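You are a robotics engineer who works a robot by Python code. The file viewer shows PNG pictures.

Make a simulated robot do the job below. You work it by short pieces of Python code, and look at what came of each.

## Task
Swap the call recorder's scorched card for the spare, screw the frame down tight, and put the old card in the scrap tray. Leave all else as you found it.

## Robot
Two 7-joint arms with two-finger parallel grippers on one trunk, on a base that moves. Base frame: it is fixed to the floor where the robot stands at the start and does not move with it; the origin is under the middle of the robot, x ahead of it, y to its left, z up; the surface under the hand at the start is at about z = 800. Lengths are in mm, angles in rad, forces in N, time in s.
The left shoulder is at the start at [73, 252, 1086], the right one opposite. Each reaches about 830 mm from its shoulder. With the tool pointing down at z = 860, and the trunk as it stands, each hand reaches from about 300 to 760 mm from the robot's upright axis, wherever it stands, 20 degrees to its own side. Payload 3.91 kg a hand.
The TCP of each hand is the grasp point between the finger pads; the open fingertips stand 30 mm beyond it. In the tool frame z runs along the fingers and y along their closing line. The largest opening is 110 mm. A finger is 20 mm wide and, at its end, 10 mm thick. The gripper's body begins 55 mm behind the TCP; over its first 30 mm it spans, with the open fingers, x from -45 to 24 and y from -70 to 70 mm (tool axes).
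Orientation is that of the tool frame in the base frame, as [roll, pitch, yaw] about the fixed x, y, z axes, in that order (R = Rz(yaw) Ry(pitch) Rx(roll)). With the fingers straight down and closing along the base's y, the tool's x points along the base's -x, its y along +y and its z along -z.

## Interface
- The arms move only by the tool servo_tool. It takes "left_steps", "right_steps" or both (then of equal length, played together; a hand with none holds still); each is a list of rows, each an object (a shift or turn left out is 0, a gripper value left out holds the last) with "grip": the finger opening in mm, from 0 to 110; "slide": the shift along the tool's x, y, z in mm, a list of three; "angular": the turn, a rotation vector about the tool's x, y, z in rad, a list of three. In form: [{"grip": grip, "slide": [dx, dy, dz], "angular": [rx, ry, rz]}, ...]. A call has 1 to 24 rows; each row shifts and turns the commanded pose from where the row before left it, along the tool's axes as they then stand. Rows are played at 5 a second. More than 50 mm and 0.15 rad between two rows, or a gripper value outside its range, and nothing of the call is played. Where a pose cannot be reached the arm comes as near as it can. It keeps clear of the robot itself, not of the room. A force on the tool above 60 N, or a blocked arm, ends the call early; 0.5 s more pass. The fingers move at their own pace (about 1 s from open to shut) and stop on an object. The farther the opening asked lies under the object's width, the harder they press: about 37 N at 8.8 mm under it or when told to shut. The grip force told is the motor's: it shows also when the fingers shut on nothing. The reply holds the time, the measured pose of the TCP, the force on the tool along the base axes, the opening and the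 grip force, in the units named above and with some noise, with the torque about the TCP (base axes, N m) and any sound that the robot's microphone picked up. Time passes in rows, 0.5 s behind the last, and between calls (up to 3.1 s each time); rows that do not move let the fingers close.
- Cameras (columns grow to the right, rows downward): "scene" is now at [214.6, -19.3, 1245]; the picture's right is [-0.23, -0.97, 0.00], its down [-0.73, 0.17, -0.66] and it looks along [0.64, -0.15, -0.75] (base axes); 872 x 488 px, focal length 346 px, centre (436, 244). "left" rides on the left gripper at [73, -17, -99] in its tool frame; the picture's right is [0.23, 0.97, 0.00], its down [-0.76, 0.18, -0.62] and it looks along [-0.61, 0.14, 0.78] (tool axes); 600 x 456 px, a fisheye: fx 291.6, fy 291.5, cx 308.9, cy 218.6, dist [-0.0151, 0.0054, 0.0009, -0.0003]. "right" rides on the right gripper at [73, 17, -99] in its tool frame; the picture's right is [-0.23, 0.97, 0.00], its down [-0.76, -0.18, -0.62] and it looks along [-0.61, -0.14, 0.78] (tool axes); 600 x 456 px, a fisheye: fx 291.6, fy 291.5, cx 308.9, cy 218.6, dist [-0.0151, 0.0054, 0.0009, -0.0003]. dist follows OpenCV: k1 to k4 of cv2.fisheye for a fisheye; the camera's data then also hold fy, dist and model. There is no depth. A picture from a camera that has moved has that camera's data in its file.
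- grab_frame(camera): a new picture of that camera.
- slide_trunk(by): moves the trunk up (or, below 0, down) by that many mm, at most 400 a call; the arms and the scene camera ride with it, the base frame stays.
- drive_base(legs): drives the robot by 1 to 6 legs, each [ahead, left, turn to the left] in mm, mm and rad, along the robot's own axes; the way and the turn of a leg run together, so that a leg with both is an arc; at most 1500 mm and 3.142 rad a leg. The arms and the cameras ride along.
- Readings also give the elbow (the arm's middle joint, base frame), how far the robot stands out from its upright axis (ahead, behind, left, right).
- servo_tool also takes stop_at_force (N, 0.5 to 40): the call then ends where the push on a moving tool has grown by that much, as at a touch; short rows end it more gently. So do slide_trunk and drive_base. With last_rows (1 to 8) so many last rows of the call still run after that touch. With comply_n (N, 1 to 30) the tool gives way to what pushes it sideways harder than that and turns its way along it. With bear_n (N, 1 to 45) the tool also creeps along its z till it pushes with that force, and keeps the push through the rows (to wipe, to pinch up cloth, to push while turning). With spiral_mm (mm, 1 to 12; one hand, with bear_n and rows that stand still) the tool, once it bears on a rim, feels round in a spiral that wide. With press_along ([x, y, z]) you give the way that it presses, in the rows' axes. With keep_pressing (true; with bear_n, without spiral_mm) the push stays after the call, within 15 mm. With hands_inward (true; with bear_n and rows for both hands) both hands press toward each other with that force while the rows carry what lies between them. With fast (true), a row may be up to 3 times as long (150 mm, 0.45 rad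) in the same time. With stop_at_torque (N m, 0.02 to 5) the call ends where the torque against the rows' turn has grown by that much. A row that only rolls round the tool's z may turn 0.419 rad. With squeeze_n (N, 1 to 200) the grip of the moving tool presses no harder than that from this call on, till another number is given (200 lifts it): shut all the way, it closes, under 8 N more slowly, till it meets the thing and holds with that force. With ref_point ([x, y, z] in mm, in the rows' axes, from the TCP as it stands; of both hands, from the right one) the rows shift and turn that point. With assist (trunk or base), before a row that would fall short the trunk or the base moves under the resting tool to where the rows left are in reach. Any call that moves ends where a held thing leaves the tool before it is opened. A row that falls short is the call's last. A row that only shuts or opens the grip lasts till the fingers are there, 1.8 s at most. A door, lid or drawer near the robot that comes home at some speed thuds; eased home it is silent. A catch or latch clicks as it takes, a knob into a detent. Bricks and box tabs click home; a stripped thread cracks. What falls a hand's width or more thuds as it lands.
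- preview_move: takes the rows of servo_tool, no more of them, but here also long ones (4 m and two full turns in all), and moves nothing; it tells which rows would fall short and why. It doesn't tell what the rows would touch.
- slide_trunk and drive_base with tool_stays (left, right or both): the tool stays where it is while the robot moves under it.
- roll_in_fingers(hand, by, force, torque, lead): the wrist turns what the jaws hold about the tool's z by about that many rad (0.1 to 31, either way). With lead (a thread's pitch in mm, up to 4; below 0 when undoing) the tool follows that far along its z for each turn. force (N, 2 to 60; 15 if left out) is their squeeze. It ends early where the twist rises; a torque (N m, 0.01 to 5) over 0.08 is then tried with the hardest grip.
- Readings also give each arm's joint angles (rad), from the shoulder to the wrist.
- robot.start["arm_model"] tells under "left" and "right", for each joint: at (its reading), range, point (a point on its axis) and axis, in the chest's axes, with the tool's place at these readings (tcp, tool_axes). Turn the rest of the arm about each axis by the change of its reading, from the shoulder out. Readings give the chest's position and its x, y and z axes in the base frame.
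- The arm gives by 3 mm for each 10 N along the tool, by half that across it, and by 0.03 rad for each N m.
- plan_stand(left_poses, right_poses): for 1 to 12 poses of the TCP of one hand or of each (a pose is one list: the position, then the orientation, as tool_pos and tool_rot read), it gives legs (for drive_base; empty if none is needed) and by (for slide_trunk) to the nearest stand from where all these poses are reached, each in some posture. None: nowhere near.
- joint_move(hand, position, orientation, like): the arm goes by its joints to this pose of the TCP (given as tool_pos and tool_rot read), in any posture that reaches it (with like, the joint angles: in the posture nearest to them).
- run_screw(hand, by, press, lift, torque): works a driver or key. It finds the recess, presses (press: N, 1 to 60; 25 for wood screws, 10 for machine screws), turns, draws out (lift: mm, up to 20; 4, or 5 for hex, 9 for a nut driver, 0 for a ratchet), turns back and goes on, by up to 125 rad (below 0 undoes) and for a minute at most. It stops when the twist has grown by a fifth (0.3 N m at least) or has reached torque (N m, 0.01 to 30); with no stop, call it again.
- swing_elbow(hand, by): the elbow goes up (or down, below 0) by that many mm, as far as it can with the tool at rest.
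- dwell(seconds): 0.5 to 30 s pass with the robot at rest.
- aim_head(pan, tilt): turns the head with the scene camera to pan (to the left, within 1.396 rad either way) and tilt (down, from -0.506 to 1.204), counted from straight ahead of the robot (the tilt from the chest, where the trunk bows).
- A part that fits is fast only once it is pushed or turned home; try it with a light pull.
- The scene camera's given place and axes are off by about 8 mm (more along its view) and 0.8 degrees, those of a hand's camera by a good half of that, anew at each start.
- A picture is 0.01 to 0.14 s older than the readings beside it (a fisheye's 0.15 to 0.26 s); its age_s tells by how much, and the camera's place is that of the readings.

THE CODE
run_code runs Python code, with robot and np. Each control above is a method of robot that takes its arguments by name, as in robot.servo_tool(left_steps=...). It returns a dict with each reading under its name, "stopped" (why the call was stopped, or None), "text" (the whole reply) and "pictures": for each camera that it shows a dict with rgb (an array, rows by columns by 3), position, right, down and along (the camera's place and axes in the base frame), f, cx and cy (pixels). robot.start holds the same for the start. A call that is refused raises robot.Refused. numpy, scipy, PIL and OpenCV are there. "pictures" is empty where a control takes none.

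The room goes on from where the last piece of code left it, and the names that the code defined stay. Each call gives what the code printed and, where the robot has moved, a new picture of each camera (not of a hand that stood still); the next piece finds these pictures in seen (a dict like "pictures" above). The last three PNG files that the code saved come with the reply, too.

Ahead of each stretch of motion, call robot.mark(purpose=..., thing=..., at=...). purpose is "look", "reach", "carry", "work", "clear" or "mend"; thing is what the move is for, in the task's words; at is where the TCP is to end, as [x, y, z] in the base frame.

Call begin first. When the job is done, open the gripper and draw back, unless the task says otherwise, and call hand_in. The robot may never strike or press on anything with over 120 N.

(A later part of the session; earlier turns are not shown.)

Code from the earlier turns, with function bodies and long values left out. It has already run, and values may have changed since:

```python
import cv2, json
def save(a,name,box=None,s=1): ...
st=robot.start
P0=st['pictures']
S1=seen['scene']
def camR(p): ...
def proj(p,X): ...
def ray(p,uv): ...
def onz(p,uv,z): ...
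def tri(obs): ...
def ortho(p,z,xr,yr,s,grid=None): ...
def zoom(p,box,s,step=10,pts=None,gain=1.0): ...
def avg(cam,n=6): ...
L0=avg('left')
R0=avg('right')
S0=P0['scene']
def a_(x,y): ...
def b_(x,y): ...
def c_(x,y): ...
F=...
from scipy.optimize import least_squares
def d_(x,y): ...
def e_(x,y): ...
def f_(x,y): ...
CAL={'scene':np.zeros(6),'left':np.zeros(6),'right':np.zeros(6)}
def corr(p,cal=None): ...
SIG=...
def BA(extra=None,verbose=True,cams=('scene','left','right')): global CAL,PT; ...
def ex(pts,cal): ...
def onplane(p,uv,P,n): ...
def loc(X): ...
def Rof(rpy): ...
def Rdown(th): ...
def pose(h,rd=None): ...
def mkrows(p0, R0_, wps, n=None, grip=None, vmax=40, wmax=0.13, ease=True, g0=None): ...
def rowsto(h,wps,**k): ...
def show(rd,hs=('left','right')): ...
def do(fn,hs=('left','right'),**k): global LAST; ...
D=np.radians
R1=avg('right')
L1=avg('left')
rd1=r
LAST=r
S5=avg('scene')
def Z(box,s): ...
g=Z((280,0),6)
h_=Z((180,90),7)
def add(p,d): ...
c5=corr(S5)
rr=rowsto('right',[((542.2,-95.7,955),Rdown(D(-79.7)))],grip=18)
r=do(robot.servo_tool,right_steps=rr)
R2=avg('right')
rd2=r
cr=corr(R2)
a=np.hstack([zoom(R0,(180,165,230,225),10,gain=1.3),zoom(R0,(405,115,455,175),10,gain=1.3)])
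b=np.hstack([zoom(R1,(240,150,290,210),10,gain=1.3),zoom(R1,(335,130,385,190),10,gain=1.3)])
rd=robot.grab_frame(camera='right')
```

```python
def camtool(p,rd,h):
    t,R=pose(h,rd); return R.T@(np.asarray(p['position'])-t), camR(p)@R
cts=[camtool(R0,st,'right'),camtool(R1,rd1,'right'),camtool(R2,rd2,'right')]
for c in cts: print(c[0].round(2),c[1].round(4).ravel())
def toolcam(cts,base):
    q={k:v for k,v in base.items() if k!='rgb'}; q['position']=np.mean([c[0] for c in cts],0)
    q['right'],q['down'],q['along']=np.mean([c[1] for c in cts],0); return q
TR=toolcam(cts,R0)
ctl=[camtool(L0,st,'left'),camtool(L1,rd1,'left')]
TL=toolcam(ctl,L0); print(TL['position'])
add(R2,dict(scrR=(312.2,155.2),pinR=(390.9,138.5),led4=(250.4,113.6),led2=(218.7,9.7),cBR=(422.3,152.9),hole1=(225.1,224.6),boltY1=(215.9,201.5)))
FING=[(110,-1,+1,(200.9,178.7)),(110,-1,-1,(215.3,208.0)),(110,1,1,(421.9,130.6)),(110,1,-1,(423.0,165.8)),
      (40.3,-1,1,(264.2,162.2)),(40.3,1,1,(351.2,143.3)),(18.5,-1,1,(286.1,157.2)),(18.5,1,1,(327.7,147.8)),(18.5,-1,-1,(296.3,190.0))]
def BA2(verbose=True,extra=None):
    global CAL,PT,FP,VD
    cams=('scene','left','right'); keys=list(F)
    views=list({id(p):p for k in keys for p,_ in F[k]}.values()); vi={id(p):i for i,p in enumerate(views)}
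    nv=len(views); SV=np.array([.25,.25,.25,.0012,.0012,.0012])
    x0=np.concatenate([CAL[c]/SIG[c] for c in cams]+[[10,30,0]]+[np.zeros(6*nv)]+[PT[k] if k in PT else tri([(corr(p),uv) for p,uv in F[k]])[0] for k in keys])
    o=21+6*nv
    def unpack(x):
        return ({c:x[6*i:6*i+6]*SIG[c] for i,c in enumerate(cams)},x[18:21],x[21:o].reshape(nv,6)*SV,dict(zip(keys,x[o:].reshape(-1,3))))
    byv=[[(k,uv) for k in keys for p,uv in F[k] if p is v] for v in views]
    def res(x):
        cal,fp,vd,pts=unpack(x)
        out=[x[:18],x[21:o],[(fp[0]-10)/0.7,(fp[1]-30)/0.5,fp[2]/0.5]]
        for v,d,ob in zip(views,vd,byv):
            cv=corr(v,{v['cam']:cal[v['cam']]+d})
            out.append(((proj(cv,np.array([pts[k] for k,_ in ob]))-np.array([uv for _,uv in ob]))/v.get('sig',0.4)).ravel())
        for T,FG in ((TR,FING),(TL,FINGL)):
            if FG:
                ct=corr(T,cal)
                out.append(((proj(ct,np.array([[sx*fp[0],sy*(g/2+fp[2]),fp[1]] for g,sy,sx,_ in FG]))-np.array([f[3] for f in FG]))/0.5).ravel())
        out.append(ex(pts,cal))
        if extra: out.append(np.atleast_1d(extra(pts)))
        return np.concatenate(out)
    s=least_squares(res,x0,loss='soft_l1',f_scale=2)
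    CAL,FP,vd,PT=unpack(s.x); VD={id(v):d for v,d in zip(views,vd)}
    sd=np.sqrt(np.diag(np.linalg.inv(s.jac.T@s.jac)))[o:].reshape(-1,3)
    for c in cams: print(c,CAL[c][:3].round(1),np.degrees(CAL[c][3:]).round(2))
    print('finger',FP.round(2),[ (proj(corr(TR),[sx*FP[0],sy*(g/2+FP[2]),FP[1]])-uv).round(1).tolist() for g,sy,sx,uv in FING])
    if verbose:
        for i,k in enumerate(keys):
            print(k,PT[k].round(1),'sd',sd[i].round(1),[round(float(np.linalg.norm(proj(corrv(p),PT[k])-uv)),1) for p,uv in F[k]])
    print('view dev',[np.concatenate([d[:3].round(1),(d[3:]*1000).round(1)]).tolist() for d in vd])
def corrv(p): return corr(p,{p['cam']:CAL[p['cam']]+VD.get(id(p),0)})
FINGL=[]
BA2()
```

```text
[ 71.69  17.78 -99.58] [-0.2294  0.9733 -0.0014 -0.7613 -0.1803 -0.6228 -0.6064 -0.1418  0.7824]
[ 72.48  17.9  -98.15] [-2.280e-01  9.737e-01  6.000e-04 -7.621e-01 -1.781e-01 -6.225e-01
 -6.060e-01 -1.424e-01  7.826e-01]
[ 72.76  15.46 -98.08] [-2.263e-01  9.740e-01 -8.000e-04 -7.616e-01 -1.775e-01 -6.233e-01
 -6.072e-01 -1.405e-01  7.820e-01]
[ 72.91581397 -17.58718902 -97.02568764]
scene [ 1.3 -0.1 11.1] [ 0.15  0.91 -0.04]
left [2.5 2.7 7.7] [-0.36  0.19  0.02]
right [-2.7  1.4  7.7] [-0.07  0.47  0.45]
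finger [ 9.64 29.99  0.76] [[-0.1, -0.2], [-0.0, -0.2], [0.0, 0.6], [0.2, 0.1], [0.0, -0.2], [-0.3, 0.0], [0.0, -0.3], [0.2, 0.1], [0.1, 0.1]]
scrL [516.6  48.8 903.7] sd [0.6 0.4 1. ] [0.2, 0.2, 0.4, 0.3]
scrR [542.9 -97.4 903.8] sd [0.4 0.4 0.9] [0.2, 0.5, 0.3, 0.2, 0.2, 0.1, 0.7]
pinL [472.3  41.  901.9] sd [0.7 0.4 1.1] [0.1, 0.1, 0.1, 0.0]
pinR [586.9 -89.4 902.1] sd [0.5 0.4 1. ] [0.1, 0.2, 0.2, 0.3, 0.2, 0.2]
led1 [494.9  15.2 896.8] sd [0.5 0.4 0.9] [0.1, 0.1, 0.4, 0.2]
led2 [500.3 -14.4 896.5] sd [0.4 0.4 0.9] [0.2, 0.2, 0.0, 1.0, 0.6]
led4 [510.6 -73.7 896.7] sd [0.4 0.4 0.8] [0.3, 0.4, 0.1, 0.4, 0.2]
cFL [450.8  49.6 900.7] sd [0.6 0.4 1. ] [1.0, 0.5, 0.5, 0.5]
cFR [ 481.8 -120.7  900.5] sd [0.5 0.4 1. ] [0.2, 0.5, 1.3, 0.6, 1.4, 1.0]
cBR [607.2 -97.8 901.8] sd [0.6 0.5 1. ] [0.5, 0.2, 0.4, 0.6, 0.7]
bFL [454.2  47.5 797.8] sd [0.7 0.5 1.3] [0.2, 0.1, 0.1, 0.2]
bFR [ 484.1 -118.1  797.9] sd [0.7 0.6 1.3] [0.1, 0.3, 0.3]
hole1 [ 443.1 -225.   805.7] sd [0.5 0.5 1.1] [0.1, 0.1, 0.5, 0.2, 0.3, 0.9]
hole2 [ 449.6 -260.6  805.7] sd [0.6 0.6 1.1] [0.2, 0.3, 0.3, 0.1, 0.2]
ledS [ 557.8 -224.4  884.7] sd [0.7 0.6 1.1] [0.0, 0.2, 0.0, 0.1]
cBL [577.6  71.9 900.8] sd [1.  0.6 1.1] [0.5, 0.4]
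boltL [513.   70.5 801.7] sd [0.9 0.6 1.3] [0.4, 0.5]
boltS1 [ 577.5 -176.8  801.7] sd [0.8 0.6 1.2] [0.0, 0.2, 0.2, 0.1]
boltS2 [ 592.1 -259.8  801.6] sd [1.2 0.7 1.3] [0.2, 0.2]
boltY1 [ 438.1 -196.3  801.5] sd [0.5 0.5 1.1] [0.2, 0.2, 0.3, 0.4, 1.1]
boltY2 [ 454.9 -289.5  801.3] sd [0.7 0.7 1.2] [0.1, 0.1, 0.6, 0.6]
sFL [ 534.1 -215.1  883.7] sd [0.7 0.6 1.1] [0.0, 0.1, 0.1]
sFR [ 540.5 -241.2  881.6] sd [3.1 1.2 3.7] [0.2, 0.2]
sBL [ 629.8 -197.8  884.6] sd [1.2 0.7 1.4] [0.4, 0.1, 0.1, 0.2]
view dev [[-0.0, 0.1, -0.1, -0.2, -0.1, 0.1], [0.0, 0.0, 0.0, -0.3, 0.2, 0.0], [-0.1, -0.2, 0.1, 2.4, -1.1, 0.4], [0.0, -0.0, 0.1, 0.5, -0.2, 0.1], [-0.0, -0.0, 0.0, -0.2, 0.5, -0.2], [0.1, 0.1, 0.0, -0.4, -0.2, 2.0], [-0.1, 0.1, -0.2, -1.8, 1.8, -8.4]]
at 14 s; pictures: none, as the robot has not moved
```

```python
r=do(robot.dwell,seconds=0.5)
Rb=avg('right'); Rb['cam']='right'
print(camtool(Rb,r,'right')[0], Rb['position'])
print(np.abs(Rb['rgb']-R2['rgb']).mean())
ct=corr(TR); print('cam in tool',ct['position'])
t,R=pose('right')
for zf in (902,903.7,905):
    zt_=t[2]-zf
    print(zf,{k:onz(ct,uv,zt_).round(2).tolist() for k,uv in dict(scr=(312.2,155.2),pin=(390.9,138.5)).items()})
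for zf in (896.7,898.5):
    a,b=onz(ct,(250.4,113.6),t[2]-zf),onz(ct,(218.7,9.7),t[2]-zf); print(zf,a.round(2),b.round(2),np.linalg.norm(a-b))
for zf in (900.5,902):
    pts=[onz(ct,uv,t[2]-zf) for uv in [(422.3,152.9),(421.2,112.8),(376,118.7),(240,146.2),(200.4,157.4)]]; print(zf,np.round(pts,1).tolist())
```

```text
t 14.9 stopped: None
left [ 420.5  291.5 1030.1] th -80.2 z [ 0.001 -0.002 -1.   ] F [-0.6, 0.0, -0.2] T [-0.01, -0.02, 0.0] grip 40.2 0.0 q [2.321, 1.086, -1.4, 2.091, 1.847, -1.829, -0.347]
right [544.  -95.6 954.9] th -79.7 z [-0.     0.004 -1.   ] F [-0.1, -0.4, 0.2] T [0.02, -0.02, -0.01] grip 18.5 0.1 q [2.255, 0.422, -1.613, 1.552, -1.429, 1.592, -0.621]
[ 72.75348717  16.89977735 -99.89978794] [ 547.6  -21.4 1055.1]
5.8133755
cam in tool [ 67.23092603  13.03676005 -93.47626463]
902 {'scr': [-3.49, 0.06, 52.9], 'pin': [-2.49, 45.04, 52.9]}
903.7 {'scr': [-2.67, 0.22, 51.2], 'pin': [-1.68, 44.67, 51.2]}
905 {'scr': [-2.04, 0.33, 49.9], 'pin': [-1.06, 44.38, 49.9]}
896.7 [ 27.25 -27.03  58.2 ] [ 87.25 -25.9   58.2 ] 60.011120516618476
898.5 [ 27.72 -26.55  56.4 ] [ 87.01 -25.43  56.4 ] 59.29894569350759
900.5 [[-15.8, 63.9, 54.4], [9.5, 64.5, 54.4], [10.1, 38.4, 54.4], [11.5, -37.8, 54.4], [11.7, -63.5, 54.4]]
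902 [[-15.0, 63.3, 52.9], [10.1, 63.9, 52.9], [10.7, 38.1, 52.9], [12.1, -37.3, 52.9], [12.2, -62.7, 52.9]]
at 15 s; pictures: scene
```

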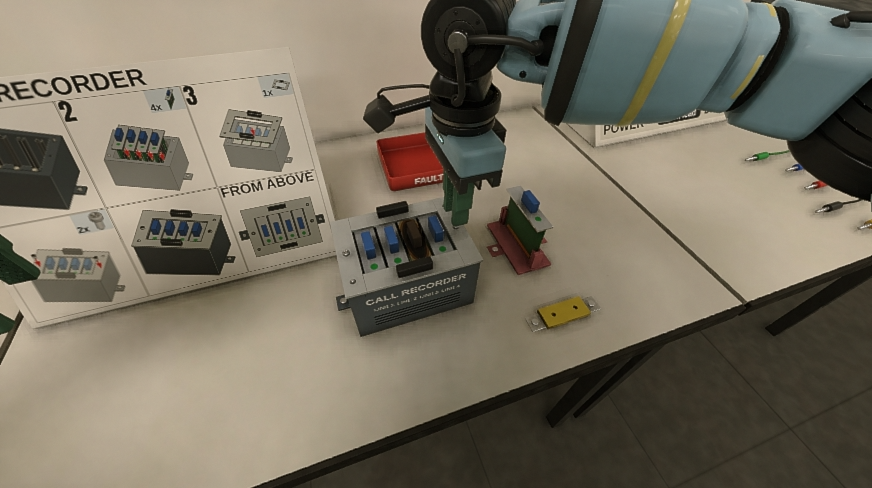

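```python
print(P0['right']['position'],R0['position'],P0['left']['position'],L0['position'])
print(P0['right']['right'],R0['right'],R2['right'],Rb['right'],R2['down'],Rb['down'])
def green(p,uv,rad=14):
    im=p['rgb'].astype(float); u,v=int(uv[0]),int(uv[1])
    y0=max(v-rad,0); x0=max(u-rad,0); w=im[y0:v+rad+1,x0:u+rad+1]
    gch=(w[...,1]-0.5*(w[...,0]+w[...,2])); lo=np.percentile(gch,20); hi=np.percentile(gch,97)
    m=np.clip((gch-lo)/(hi-lo),0,1); m=np.clip((m-0.25)/0.5,0,1)
    yy,xx=np.mgrid[:m.shape[0],:m.shape[1]]
    return np.array([(m*xx).sum()/m.sum()+x0,(m*yy).sum()/m.sum()+y0])
for p in (R2,Rb): print(green(p,(250,113),12),green(p,(218,10),12),p['rgb'].mean())
print(seen['right']['position'] if 'right' in seen else None)
save(np.hstack([zoom(R2,(230,90,430,200),4),zoom(Rb,(230,90,430,200),4)]),'a.png')
print([robot.grab_frame(camera='right')['pictures']['right']['position'] for _ in range(3)])
```

```text
[ 313.8 -175.6 1174.5] [ 313.8 -175.6 1174.5] [ 348.    75.6 1215.5] [ 348.    75.6 1215.5]
[0.2288 0.9735 0.001 ] [0.2288 0.9735 0.001 ] [ 0.9986 -0.0521 -0.0029] [ 0.9986 -0.0513 -0.0026] [-0.0391 -0.7837  0.6199] [-0.0386 -0.7824  0.6216]
[250.2437876  113.56168032] [218.72215645  10.09417728] 97.742935
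[247.27676627 116.00661893] [213.48492854  12.47437923] 99.189514
[ 547.6  -21.4 1055.1]
[array([ 547.6,  -21.4, 1055.1]), array([ 547.6,  -21.4, 1055.1]), array([ 547.6,  -21.4, 1055.1])]
at 15 s; pictures: a.png
```

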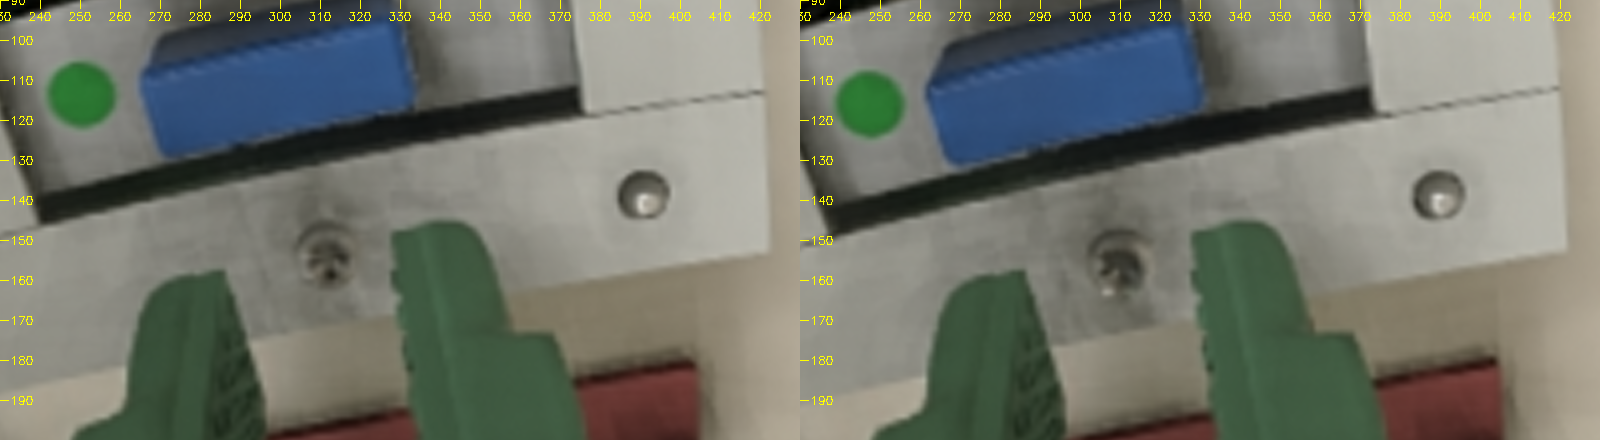

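```python
TR['position']=np.array([73.,17,-99]); TL['position']=np.array([73.,-17,-99])
def setpose(p,rd,h):
    T=TR if h=='right' else TL; t,R=pose(h,rd)
    p['position']=t+R@T['position']; p['right'],p['down'],p['along']=camR(T)@R.T; p['cam']=h; p['tool']=(t,R); return p
rdb=r
setpose(R0,st,'right'); setpose(L0,st,'left'); setpose(R1,rd1,'right'); setpose(Rb,rdb,'right'); setpose(L1,rd1,'left')
def shot(h,n=4):
    return setpose(avg(h,n),LAST,h)
save(zoom(Rb,(195,95,435,235),6,gain=1.2),'a.png')
save(zoom(Rb,(290,138,335,178),20,gain=1.3),'b.png')
```

```text
at 15 s; pictures: a.png, b.png
```

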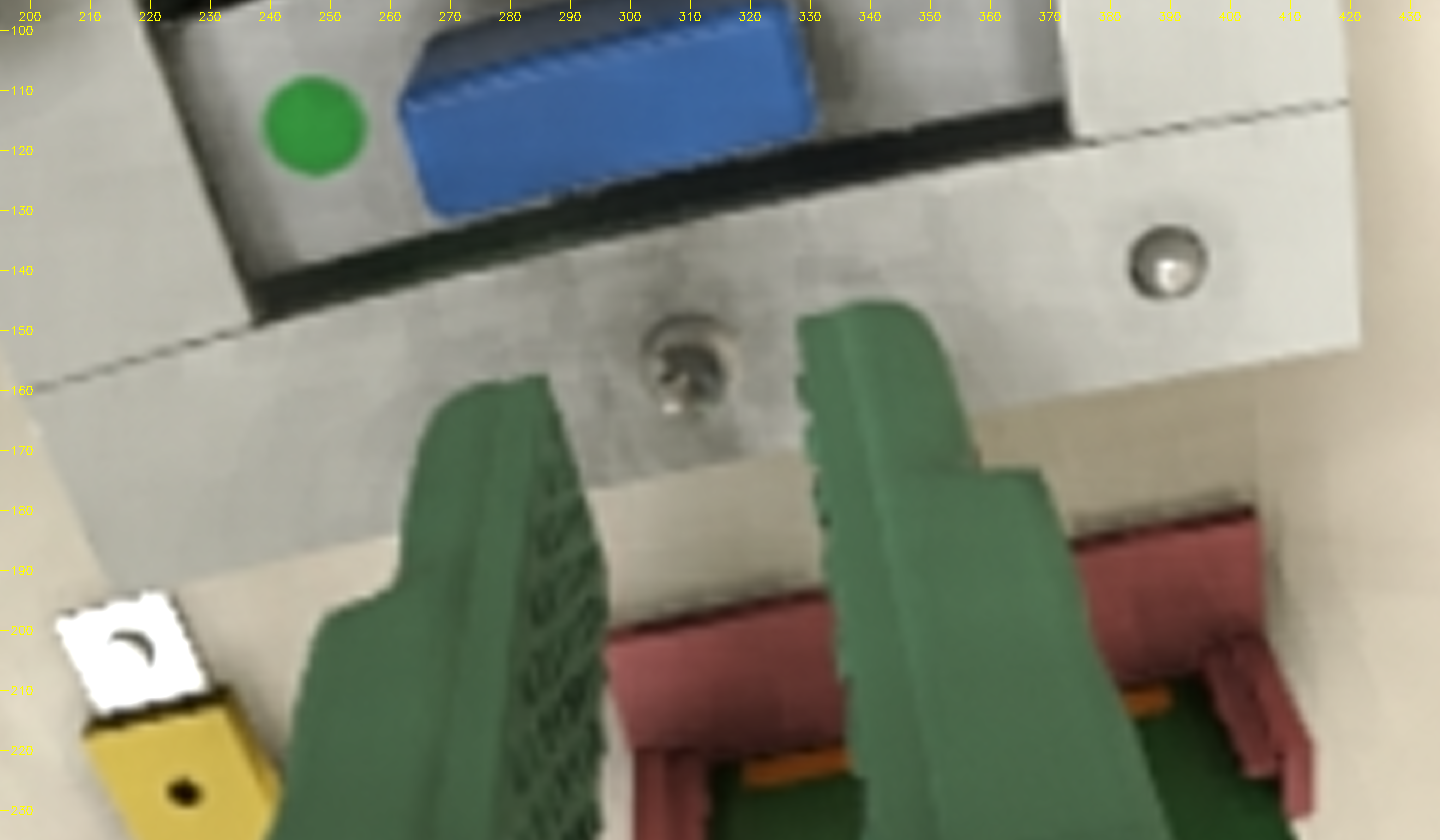

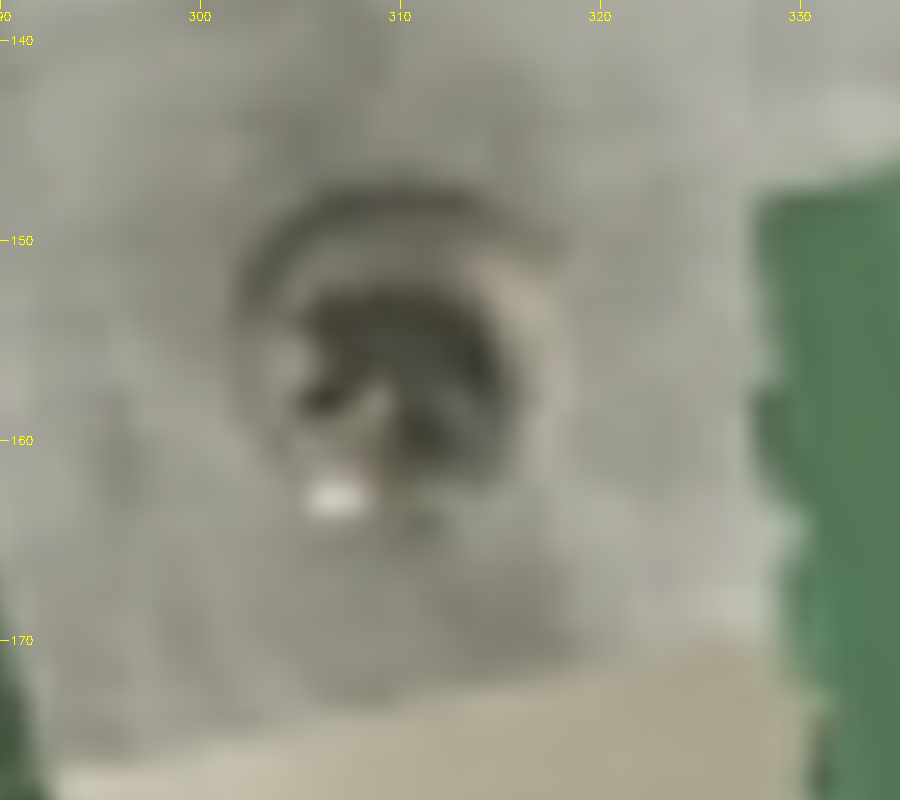

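```python
for k in F: F[k]=[(p,uv) for p,uv in F[k] if p is not R2]
g=Z((195,95),6)
add(Rb,dict(scrR=(310.1,155.9),pinR=g(1168,262),led4=green(Rb,(247,116),12),led2=green(Rb,(213,12),12),cBR=g(1361,345),hole1=g(184,793),
   winFR=g(253,327),winBR=g(1074,146),seamBR=g(1349,101)))
g=Z((280,0),6)
add(R1,dict(winFR=g(339,537),winBR=g(849,824),seamBR=g(984,914)))
add(S0,dict(winFR=a_(1061,533),winBR=a_(890,231)))
add(S1,dict(winFR=d_(1048,757),winBR=d_(1023,430),seamBR=d_(1015,338)))
R1['loose']=4
def BA2(verbose=True,extra=None):
    global CAL,PT,FP,VD
    cams=('scene','left','right'); keys=list(F)
    views=list({id(p):p for k in keys for p,_ in F[k]}.values())
    nv=len(views); SV=np.array([[.25,.25,.25,.001,.001,.001]])*np.array([v.get('loose',3 if v['cam']=='scene' else 1) for v in views])[:,None]
    x0=np.concatenate([CAL[c]/SIG[c] for c in cams]+[[10,30,0]]+[np.zeros(6*nv)]+[PT[k] if k in PT else tri([(corr(p),uv) for p,uv in F[k]])[0] for k in keys])
    o=21+6*nv
    def unpack(x):
        return ({c:x[6*i:6*i+6]*SIG[c] for i,c in enumerate(cams)},x[18:21],x[21:o].reshape(nv,6)*SV,dict(zip(keys,x[o:].reshape(-1,3))))
    byv=[[(k,uv) for k in keys for p,uv in F[k] if p is v] for v in views]
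    def res(x):
        cal,fp,vd,pts=unpack(x)
        out=[x[:18],x[21:o],[(fp[0]-10)/0.7,(fp[1]-30)/0.5,fp[2]/0.5]]
        for v,d,ob in zip(views,vd,byv):
            cv=corr(v,{v['cam']:cal[v['cam']]+d})
            out.append(((proj(cv,np.array([pts[k] for k,_ in ob]))-np.array([uv for _,uv in ob]))/v.get('sig',0.4)).ravel())
        for T,FG in ((TR,FING),(TL,FINGL)):
            if FG:
                ct=corr(T,cal)
                out.append(((proj(ct,np.array([[sx*fp[0],sy*(g/2+fp[2]),fp[1]] for g,sy,sx,_ in FG]))-np.array([f[3] for f in FG]))/0.5).ravel())
        out.append(ex(pts,cal))
        if extra: out.append(np.atleast_1d(extra(pts)))
        return np.concatenate(out)
    s=least_squares(res,x0,loss='soft_l1',f_scale=2)
    CAL,FP,vd,PT=unpack(s.x); VD={id(v):d for v,d in zip(views,vd)}
    sd=np.sqrt(np.diag(np.linalg.inv(s.jac.T@s.jac)))[o:].reshape(-1,3)
    for c in cams: print(c,CAL[c][:3].round(1),np.degrees(CAL[c][3:]).round(2))
    print('finger',FP.round(2),[ (proj(corr(TR),[sx*FP[0],sy*(g/2+FP[2]),FP[1]])-uv).round(1).tolist() for g,sy,sx,uv in FING])
    if verbose:
        for i,k in enumerate(keys):
            print(k,PT[k].round(1),'sd',sd[i].round(1),[round(float(np.linalg.norm(proj(corrv(p),PT[k])-uv)),1) for p,uv in F[k]])
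    print('view dev',[np.concatenate([d[:3].round(1),(d[3:]*1000).round(1)]).tolist() for d in vd])
def flat(pts):
    z=np.array([pts[k][2] for k in ['cFL','cFR','cBR','cBL','winFR','winBR','seamBR']]); return (z-z.mean())/0.3
BA2(extra=flat)
t,R=pose('right'); print('screw in tool',R.T@(PT['scrR']-t))
```

```text
scene [ 1.7 -0.3 10.6] [ 0.2   0.9  -0.05]
left [1.9 1.  8.3] [-0.38  0.1  -0.05]
right [-2.4  1.6  8. ] [-0.15  0.36  0.61]
finger [ 9.67 29.94  0.83] [[0.1, 0.1], [0.3, 0.0], [-0.1, 0.3], [0.2, -0.2], [-0.0, 0.0], [-0.3, -0.1], [-0.1, -0.2], [0.2, 0.0], [0.1, 0.2]]
scrL [517.1  48.2 904. ] sd [0.6 0.5 1. ] [0.3, 0.3, 0.5, 0.3]
scrR [543.3 -98.  904. ] sd [0.3 0.4 0.9] [0.0, 0.4, 0.3, 0.3, 0.2, 0.2, 0.1]
pinL [472.8  40.3 902.1] sd [0.6 0.5 1.1] [0.0, 0.1, 0.1, 0.1]
pinR [588.1 -90.1 901.9] sd [0.5 0.4 1. ] [0.1, 0.3, 0.1, 0.2, 0.3, 0.3]
led1 [494.9  14.6 897.7] sd [0.5 0.5 0.9] [0.1, 0.1, 0.0, 0.1]
led2 [500.1 -14.9 897.6] sd [0.4 0.4 0.8] [0.1, 0.2, 0.0, 0.3, 0.2]
led4 [510.7 -74.2 897.7] sd [0.3 0.4 0.8] [0.2, 0.4, 0.1, 0.2, 0.2]
cFL [450.9  48.8 901.4] sd [0.5 0.5 0.9] [0.8, 0.6, 0.5, 0.5]
cFR [ 481.9 -121.2  901.4] sd [0.4 0.4 0.9] [0.1, 0.5, 1.1, 0.4, 1.5, 1.0]
cBR [608.8 -98.6 901.6] sd [0.5 0.5 0.9] [0.5, 0.2, 0.2, 0.3, 0.3]
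bFL [454.8  46.8 797.9] sd [0.7 0.6 1.4] [0.3, 0.1, 0.3, 0.2]
bFR [ 484.7 -119.   798. ] sd [0.7 0.6 1.4] [0.1, 0.3, 0.4]
hole1 [ 443.7 -226.1  805.9] sd [0.5 0.5 1.1] [0.2, 0.1, 0.2, 0.1, 0.2, 0.2]
hole2 [ 450.  -261.6  806. ] sd [0.6 0.6 1.1] [0.1, 0.3, 0.2, 0.1, 0.3]
ledS [ 557.9 -225.3  885.5] sd [0.7 0.6 1.2] [0.0, 0.3, 0.1, 0.2]
cBL [577.7  71.3 901.5] sd [0.9 0.6 0.9] [0.6, 0.5]
boltL [513.4  69.8 802.2] sd [1.  0.7 1.4] [0.4, 0.5]
boltS1 [ 578.2 -177.8  802.1] sd [0.8 0.6 1.3] [0.1, 0.2, 0.2, 0.2]
boltS2 [ 592.7 -260.9  802.1] sd [1.2 0.8 1.4] [0.2, 0.2]
boltY1 [ 438.6 -197.4  802. ] sd [0.6 0.5 1.2] [0.1, 0.1, 0.1, 0.1]
boltY2 [ 455.2 -290.4  801.8] sd [0.7 0.7 1.3] [0.2, 0.0, 0.4, 0.7]
sFL [ 534.2 -215.9  884.5] sd [0.7 0.6 1.2] [0.0, 0.0, 0.0]
sFR [ 540.  -241.8  883. ] sd [3.2 1.2 3.7] [0.2, 0.2]
sBL [ 630.1 -198.7  885.6] sd [1.2 0.6 1.4] [0.2, 0.2, 0.1, 0.1]
winFR [503.1 -91.6 901.8] sd [0.3 0.4 0.9] [0.5, 0.2, 0.2, 0.6]
winBR [578.6 -78.4 901.7] sd [0.4 0.4 0.9] [0.3, 0.5, 0.2, 0.1]
seamBR [604.4 -73.8 901.5] sd [0.5 0.4 0.9] [0.1, 0.1, 0.5]
view dev [[-0.0, 0.2, -0.3, 0.5, 0.6, 0.3], [0.0, 0.0, 0.0, -0.2, 0.1, -0.0], [-0.1, 0.1, -0.1, 0.0, 0.0, 0.5], [0.4, 0.2, 0.2, -0.5, -0.4, -0.6], [-0.3, -0.4, 0.1, 0.3, 1.1, 0.2], [0.3, -0.3, -0.0, -2.7, 0.9, 1.8], [-0.1, -0.1, 0.0, 0.2, -0.2, -0.2]]
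screw in tool [-2.48108097 -1.11788667 50.85442974]
at 15 s; pictures: none, as the robot has not moved
```

```python
robot.mark(purpose="reach",thing="right screw of the frame",at=[543.3,-98,932])
TH=D(-79.8)
p,R=pose('right')
rr=mkrows(p,R,[((543.3,-98,937),Rdown(TH))],n=3)+mkrows(np.array([543.3,-98,937]),Rdown(TH),[((543.3,-98,929),Rdown(TH))],n=10,ease=False)
r=do(robot.servo_tool,hs=['right'],right_steps=rr,stop_at_force=3)
```

```text
t 17.8 stopped: stopped in row 11 (right hand): the force on the tool changed by as much as was asked; the commanded pose now lies on the row's line, as far along as the tool got
right [542.4 -97.6 935.2] th -80.2 z [-0.003  0.004 -1.   ] F [0.2, 0.2, 0.2] T [-0.01, -0.03, 0.01] grip 18.4 0.0 q [2.222, 0.431, -1.628, 1.569, -1.461, 1.562, -0.607]
  > right joints allow a turn about the tool's z of: [3.665, -2.269]
  > stopped in row 11 (right hand): the force on the tool changed by as much as was asked; the commanded pose now lies on the row's line, as far along as the tool got
at 18 s; pictures: scene, right
```

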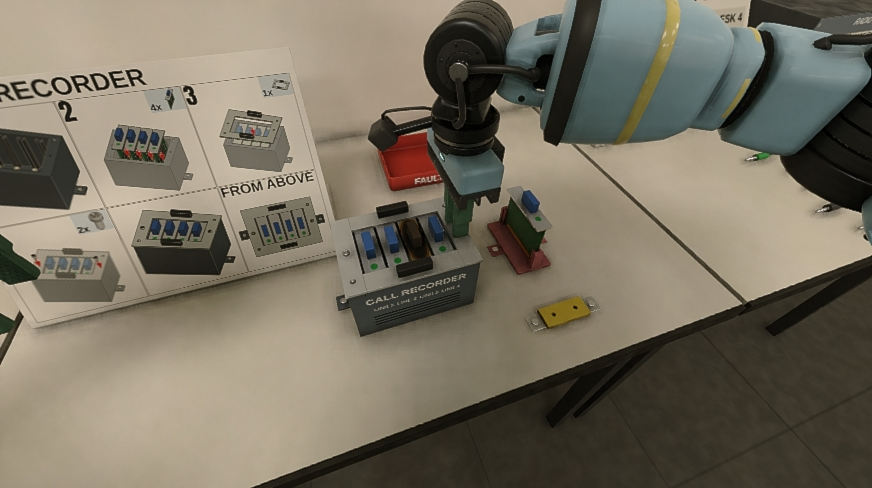

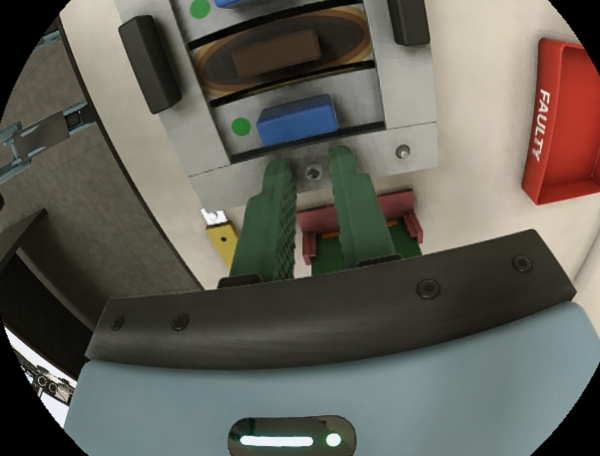

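```python
r=do(robot.dwell,hs=['right'],seconds=0.5)
R3=shot('right')
cr=corr(R3)
save(zoom(R3,(180,100,450,220),5.5,gain=1.2,pts=[proj(cr,PT[k]) for k in PT]),'a.png')
save(zoom(R3,(275,138,350,200),14,gain=1.3),'b.png')
print(green(R3,(241,127),13),proj(cr,PT['led4']),green(R3,(200,8),13),proj(cr,PT['led2']))
```

```text
t 18.3 stopped: None
right [542.4 -97.6 935.3] th -80.2 z [-0.003  0.004 -1.   ] F [0.6, 0.4, 0.5] T [-0.01, -0.02, 0.02] grip 18.4 0.1 q [2.222, 0.431, -1.628, 1.569, -1.461, 1.562, -0.607]
[240.65091343 126.218575  ] [242.45520629 125.0900527 ] [199.46947107   8.41695065] [201.82964273   8.14727117]
at 18 s; pictures: scene, a.png, b.png
```

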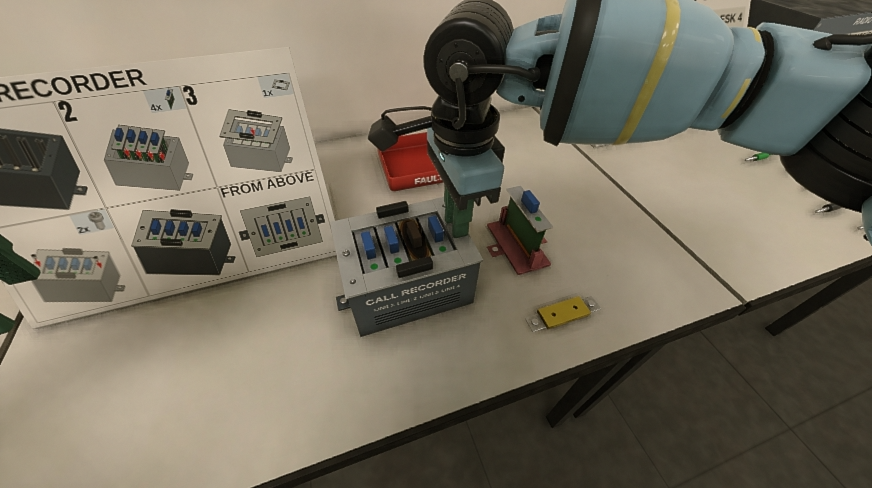

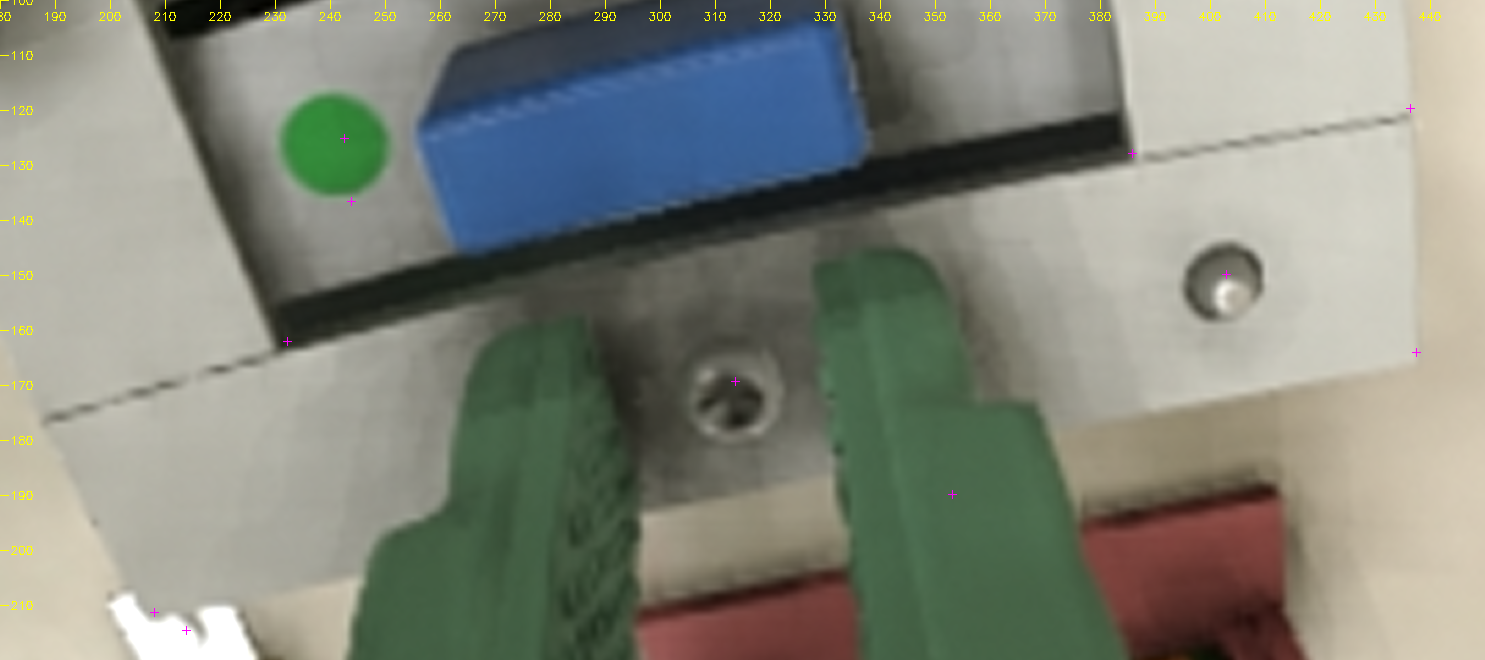

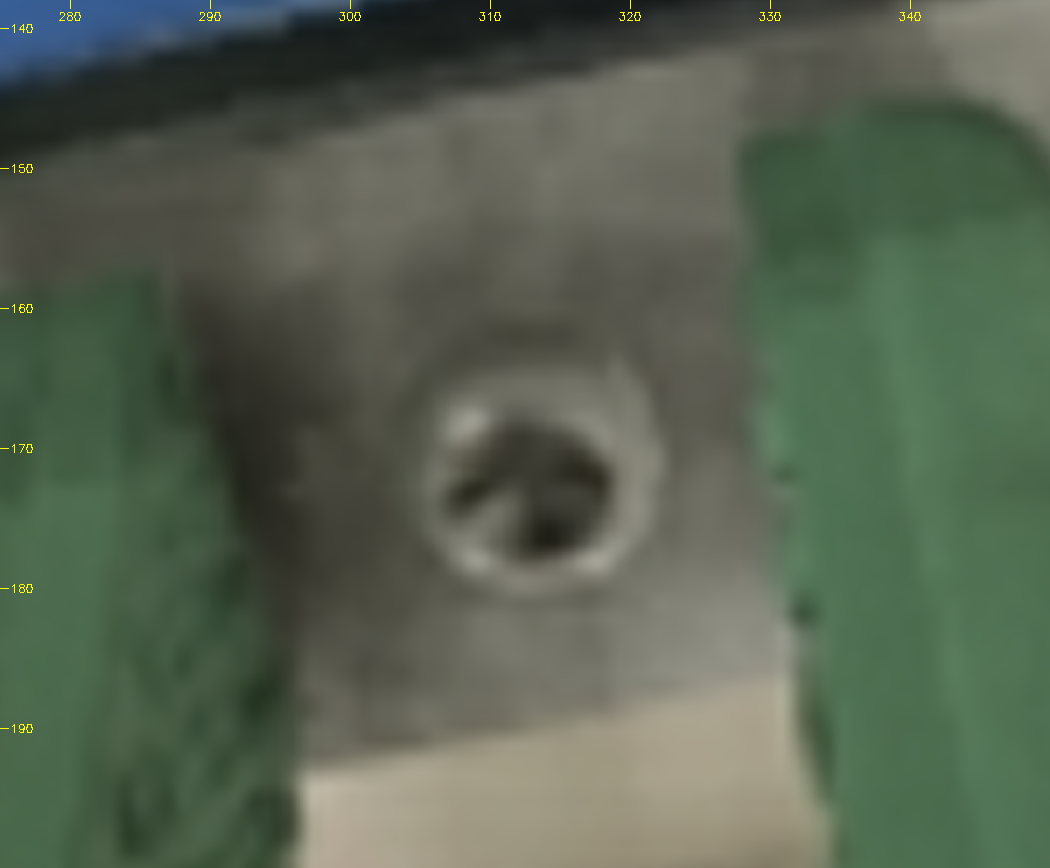

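```python
g=Z((180,100),5.5)
add(R3,dict(scrR=(313.4,170.8),pinR=g(1224,282),led4=green(R3,(241,127),13),led2=green(R3,(200,8),13),cBR=g(1417,363),winFR=g(277,351),winBR=g(1134,161),seamBR=g(1411,117)))
BA2(extra=flat)
c=corrv(R3); 
def intool(p,X,T):
    c=corrv(p); ct=corr(T); return np.asarray(ct['position'])+camR(ct).T@(camR(c)@(np.asarray(X)-c['position']))
for k in ['scrR','pinR','winFR','winBR','cBR']: print(k,intool(R3,PT[k],TR).round(2),intool(Rb,PT[k],TR).round(2))
```

```text
scene [ 1.7 -0.4 10.7] [ 0.22  0.9  -0.05]
left [1.6 1.  8.1] [-0.41  0.09 -0.06]
right [-2.5  1.4  8. ] [-0.21  0.42  0.63]
finger [ 9.67 29.93  0.82] [[0.0, 0.1], [0.3, 0.0], [-0.1, 0.3], [0.1, -0.2], [-0.0, 0.0], [-0.3, -0.1], [-0.1, -0.2], [0.2, 0.0], [0.1, 0.1]]
scrL [517.   48.  904.8] sd [0.6 0.5 0.9] [0.3, 0.3, 0.4, 0.3]
scrR [543.2 -98.  904.8] sd [0.3 0.4 0.8] [0.0, 0.5, 0.3, 0.3, 0.2, 0.3, 0.1, 0.3]
pinL [472.7  40.1 903. ] sd [0.6 0.5 1.1] [0.1, 0.0, 0.1, 0.1]
pinR [587.7 -90.  902.9] sd [0.4 0.4 0.9] [0.1, 0.2, 0.1, 0.3, 0.3, 0.3, 0.1]
led1 [494.7  14.4 898.7] sd [0.5 0.4 0.8] [0.1, 0.1, 0.0, 0.1]
led2 [499.9 -15.  898.7] sd [0.3 0.4 0.8] [0.1, 0.2, 0.0, 0.3, 0.5, 0.4]
led4 [510.4 -74.1 898.7] sd [0.3 0.3 0.8] [0.2, 0.4, 0.1, 0.2, 0.4, 0.3]
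cFL [450.8  48.5 902.4] sd [0.5 0.5 0.9] [0.8, 0.6, 0.5, 0.5]
cFR [ 481.7 -121.1  902.4] sd [0.4 0.4 0.8] [0.1, 0.6, 1.1, 0.4, 1.5, 1.0]
cBR [608.3 -98.6 902.7] sd [0.4 0.4 0.9] [0.6, 0.2, 0.2, 0.3, 0.2, 0.3]
bFL [454.8  46.5 799.1] sd [0.7 0.6 1.3] [0.3, 0.1, 0.3, 0.2]
bFR [ 484.6 -118.9  799.2] sd [0.7 0.6 1.3] [0.1, 0.4, 0.4]
hole1 [ 443.7 -225.8  807.1] sd [0.5 0.5 1. ] [0.2, 0.1, 0.2, 0.0, 0.2, 0.2]
hole2 [ 450.  -261.1  807.1] sd [0.5 0.6 1. ] [0.1, 0.3, 0.3, 0.1, 0.3]
ledS [ 557.7 -224.9  886.5] sd [0.7 0.6 1.1] [0.0, 0.3, 0.1, 0.2]
cBL [577.3  71.  902.5] sd [0.9 0.6 0.9] [0.6, 0.5]
boltL [513.2  69.5 803.4] sd [1.  0.7 1.4] [0.4, 0.5]
boltS1 [ 578.  -177.6  803.3] sd [0.8 0.5 1.3] [0.1, 0.2, 0.1, 0.2]
boltS2 [ 592.5 -260.4  803.3] sd [1.2 0.7 1.4] [0.2, 0.2]
boltY1 [ 438.7 -197.1  803.1] sd [0.5 0.5 1.2] [0.1, 0.1, 0.1, 0.1]
boltY2 [ 455.2 -289.9  803. ] sd [0.7 0.7 1.3] [0.2, 0.0, 0.4, 0.7]
sFL [ 533.9 -215.6  885.5] sd [0.7 0.5 1.1] [0.0, 0.0, 0.0]
sFR [ 539.6 -241.4  884.2] sd [3.2 1.2 3.7] [0.2, 0.3]
sBL [ 629.6 -198.4  886.7] sd [1.2 0.6 1.3] [0.2, 0.2, 0.1, 0.0]
winFR [502.9 -91.6 902.9] sd [0.3 0.4 0.8] [0.3, 0.2, 0.1, 0.6, 0.3]
winBR [578.4 -78.4 902.7] sd [0.3 0.4 0.9] [0.4, 0.4, 0.2, 0.2, 0.3]
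seamBR [604.  -73.8 902.6] sd [0.4 0.4 0.9] [0.3, 0.2, 0.4, 0.2]
view dev [[-0.1, 0.2, -0.3, 0.9, 0.5, 0.3], [0.0, 0.0, 0.0, -0.2, 0.1, -0.0], [-0.0, 0.1, -0.1, -0.1, 0.2, 0.6], [0.6, 0.2, 0.2, -0.6, 0.4, -1.1], [-0.5, -0.4, 0.2, 0.1, 0.4, 0.7], [0.3, -0.1, -0.5, -2.5, 0.5, 2.0], [-0.2, 0.2, -0.2, -0.1, -0.6, -0.2], [0.1, -0.4, 0.4, 0.4, 0.3, -0.1]]
scrR [-0.75  0.62 29.88] [-2.46 -0.87 50.36]
pinR [-0.5  45.78 31.67] [-2.58 44.28 52.26]
winFR [ 12.46 -38.02  31.98] [ 11.09 -39.4   52.36]
winBR [12.57 38.63 32.02] [10.55 37.24 52.57]
cBR [-12.44  64.7   31.84] [-14.68  63.1   52.48]
at 18 s; pictures: none, as the robot has not moved
```

```python
rr=[{'slide':[-0.75,0.6,0]},{},{},{},{},{}]
r=do(robot.servo_tool,hs=['right'],right_steps=rr,bear_n=2)
```

```text
t 19.6 stopped: None
right [542.9 -98.4 934.9] th -80.2 z [-0.003  0.004 -1.   ] F [0.0, -0.1, 3.5] T [-0.04, -0.03, 0.0] grip 18.4 0.0 q [2.222, 0.433, -1.628, 1.567, -1.463, 1.56, -0.611]
  > right joints allow a turn about the tool's z of: [3.665, -2.269]
at 20 s; pictures: scene
```

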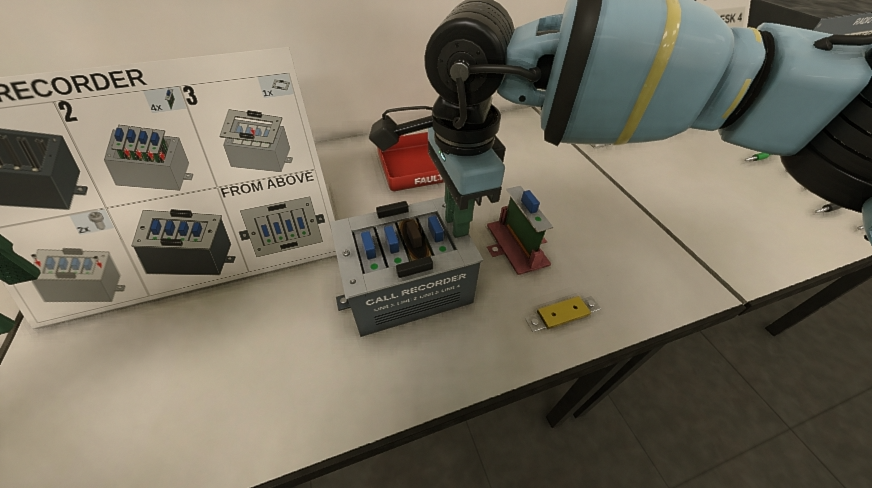

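```python
R4=shot('right')
def track(pa,pb,uv,rad=7,sr=6,guess=None):
    A=cv2.cvtColor(pa['rgb'].astype(np.float32),cv2.COLOR_RGB2GRAY); B=cv2.cvtColor(pb['rgb'].astype(np.float32),cv2.COLOR_RGB2GRAY)
    gs=uv if guess is None else guess; s=8
    def cut(I,c,r_):
        M=np.array([[1/s,0,c[0]-r_],[0,1/s,c[1]-r_]]); return cv2.warpAffine(I,M,(2*r_*s+1,2*r_*s+1),flags=cv2.INTER_CUBIC|cv2.WARP_INVERSE_MAP,borderMode=cv2.BORDER_REPLICATE)
    m=cv2.matchTemplate(cut(B,gs,rad+sr),cut(A,uv,rad),cv2.TM_CCOEFF_NORMED); j,i=np.unravel_index(m.argmax(),m.shape)
    return np.array([gs[0]+i/s-sr,gs[1]+j/s-sr]),float(m.max())
obs3={k:uv for k in F for p,uv in F[k] if p is R3}
new={}
for k,uv in obs3.items():
    q,sc=track(R3,R4,uv,rad=11 if k.startswith(('led','scr','pin')) else 7); new[k]=q; print(k,np.round(uv,1),q.round(1),round(sc,2))
cr=corr(R4)
ct=corr(TR)
for k in ['pinR','winFR','winBR','cBR','seamBR']: print(k,onz(ct,new[k],32).round(1),onz(ct,new[k],30).round(1))
print('scr',onz(ct,new['scrR'],30).round(2),onz(ct,new['scrR'],28).round(2))
for z in (30,32): print(z,[onz(ct,f[3],z).round(2).tolist() for f in FING])
save(zoom(R4,(275,138,350,200),14,gain=1.4),'b.png')
```

```text
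scrR [313.4 170.8] [311.6 168.8] 0.8
pinR [402.5 151.3] [401.  149.5] 0.97
led2 [199.5   8.4] [197.3   6.8] 0.96
led4 [240.7 126.2] [238.8 124.6] 0.99
cBR [437.6 166. ] [436.6 164.5] 0.99
winFR [230.4 163.8] [228.5 162.4] 0.99
winBR [386.2 129.3] [384.2 127.3] 0.99
seamBR [436.5 121.3] [436.  119.1] 0.94
pinR [ 0.5 45.1 32. ] [ 1.5 44.6 30. ]
winFR [ 13.4 -38.9  32. ] [ 14.3 -38.   30. ]
winBR [13.7 37.9 32. ] [14.6 37.5 30. ]
cBR [-11.7  64.3  32. ] [-10.5  63.4  30. ]
seamBR [13.8 64.4 32. ] [14.6 63.6 30. ]
scr [ 0.46  0.18 30.  ] [ 1.55  0.39 28.  ]
30 [[9.7, -55.85, 30.0], [-9.64, -55.99, 30.0], [9.76, 55.91, 30.0], [-9.81, 55.76, 30.0], [9.64, -20.97, 30.0], [9.56, 21.11, 30.0], [9.53, -10.08, 30.0], [9.67, 9.97, 30.0], [-9.61, -10.13, 30.0]]
32 [[8.76, -56.96, 32.0], [-10.89, -57.11, 32.0], [8.83, 56.6, 32.0], [-11.06, 56.45, 32.0], [8.7, -21.53, 32.0], [8.62, 21.24, 32.0], [8.59, -10.45, 32.0], [8.74, 9.92, 32.0], [-10.86, -10.51, 32.0]]
at 20 s; pictures: b.png
```

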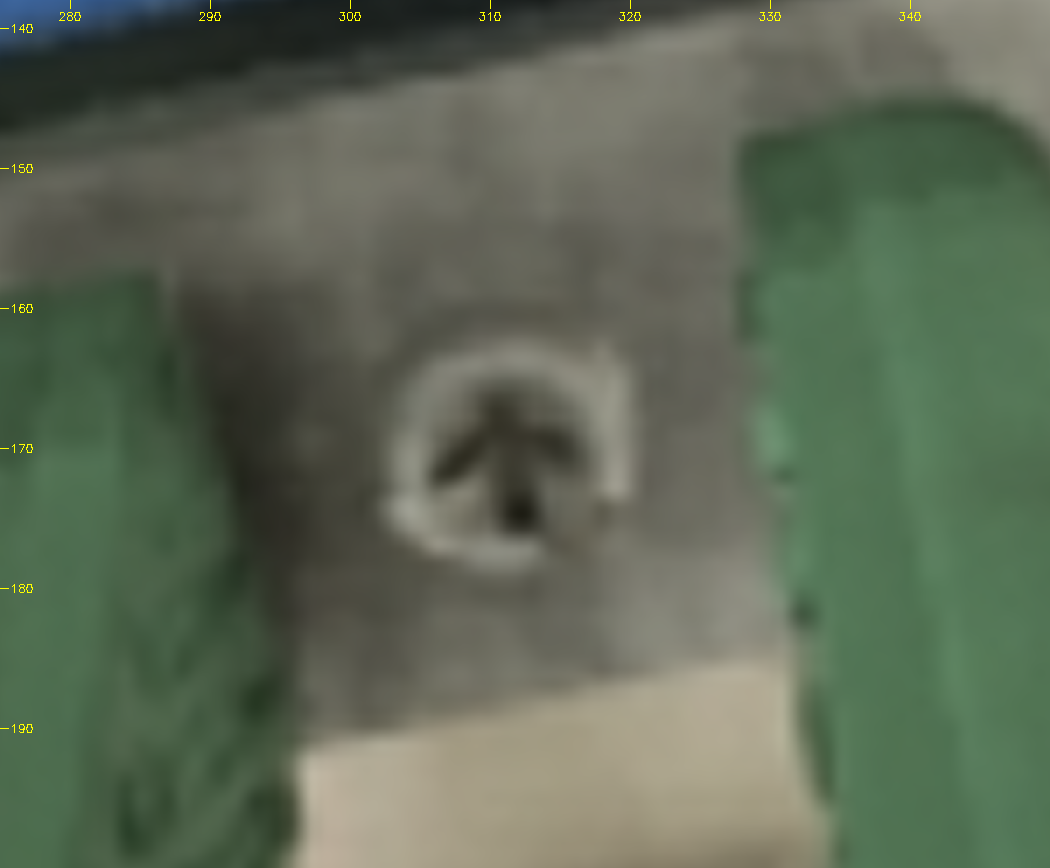

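```python
robot.mark(purpose="work",thing="right screw of the frame",at=[542.9,-97.5,935.3])
rr=[{'slide':[1.0,0.25,-1.4]},{'grip':0},{},{},{}]
r=do(robot.servo_tool,hs=['right'],right_steps=rr)
R5=shot('right')
save(zoom(R5,(275,138,350,200),14,gain=1.5),'b.png')
```

```text
t 20.9 stopped: None
right [543.  -97.7 934.6] th -80.2 z [-0.003  0.003 -1.   ] F [0.0, -0.5, -0.4] T [0.0, 0.03, 0.02] grip 7.6 37.4 q [2.224, 0.429, -1.628, 1.566, -1.461, 1.562, -0.609]
  > right joints allow a turn about the tool's z of: [3.665, -2.269]
at 21 s; pictures: scene, right, b.png
```

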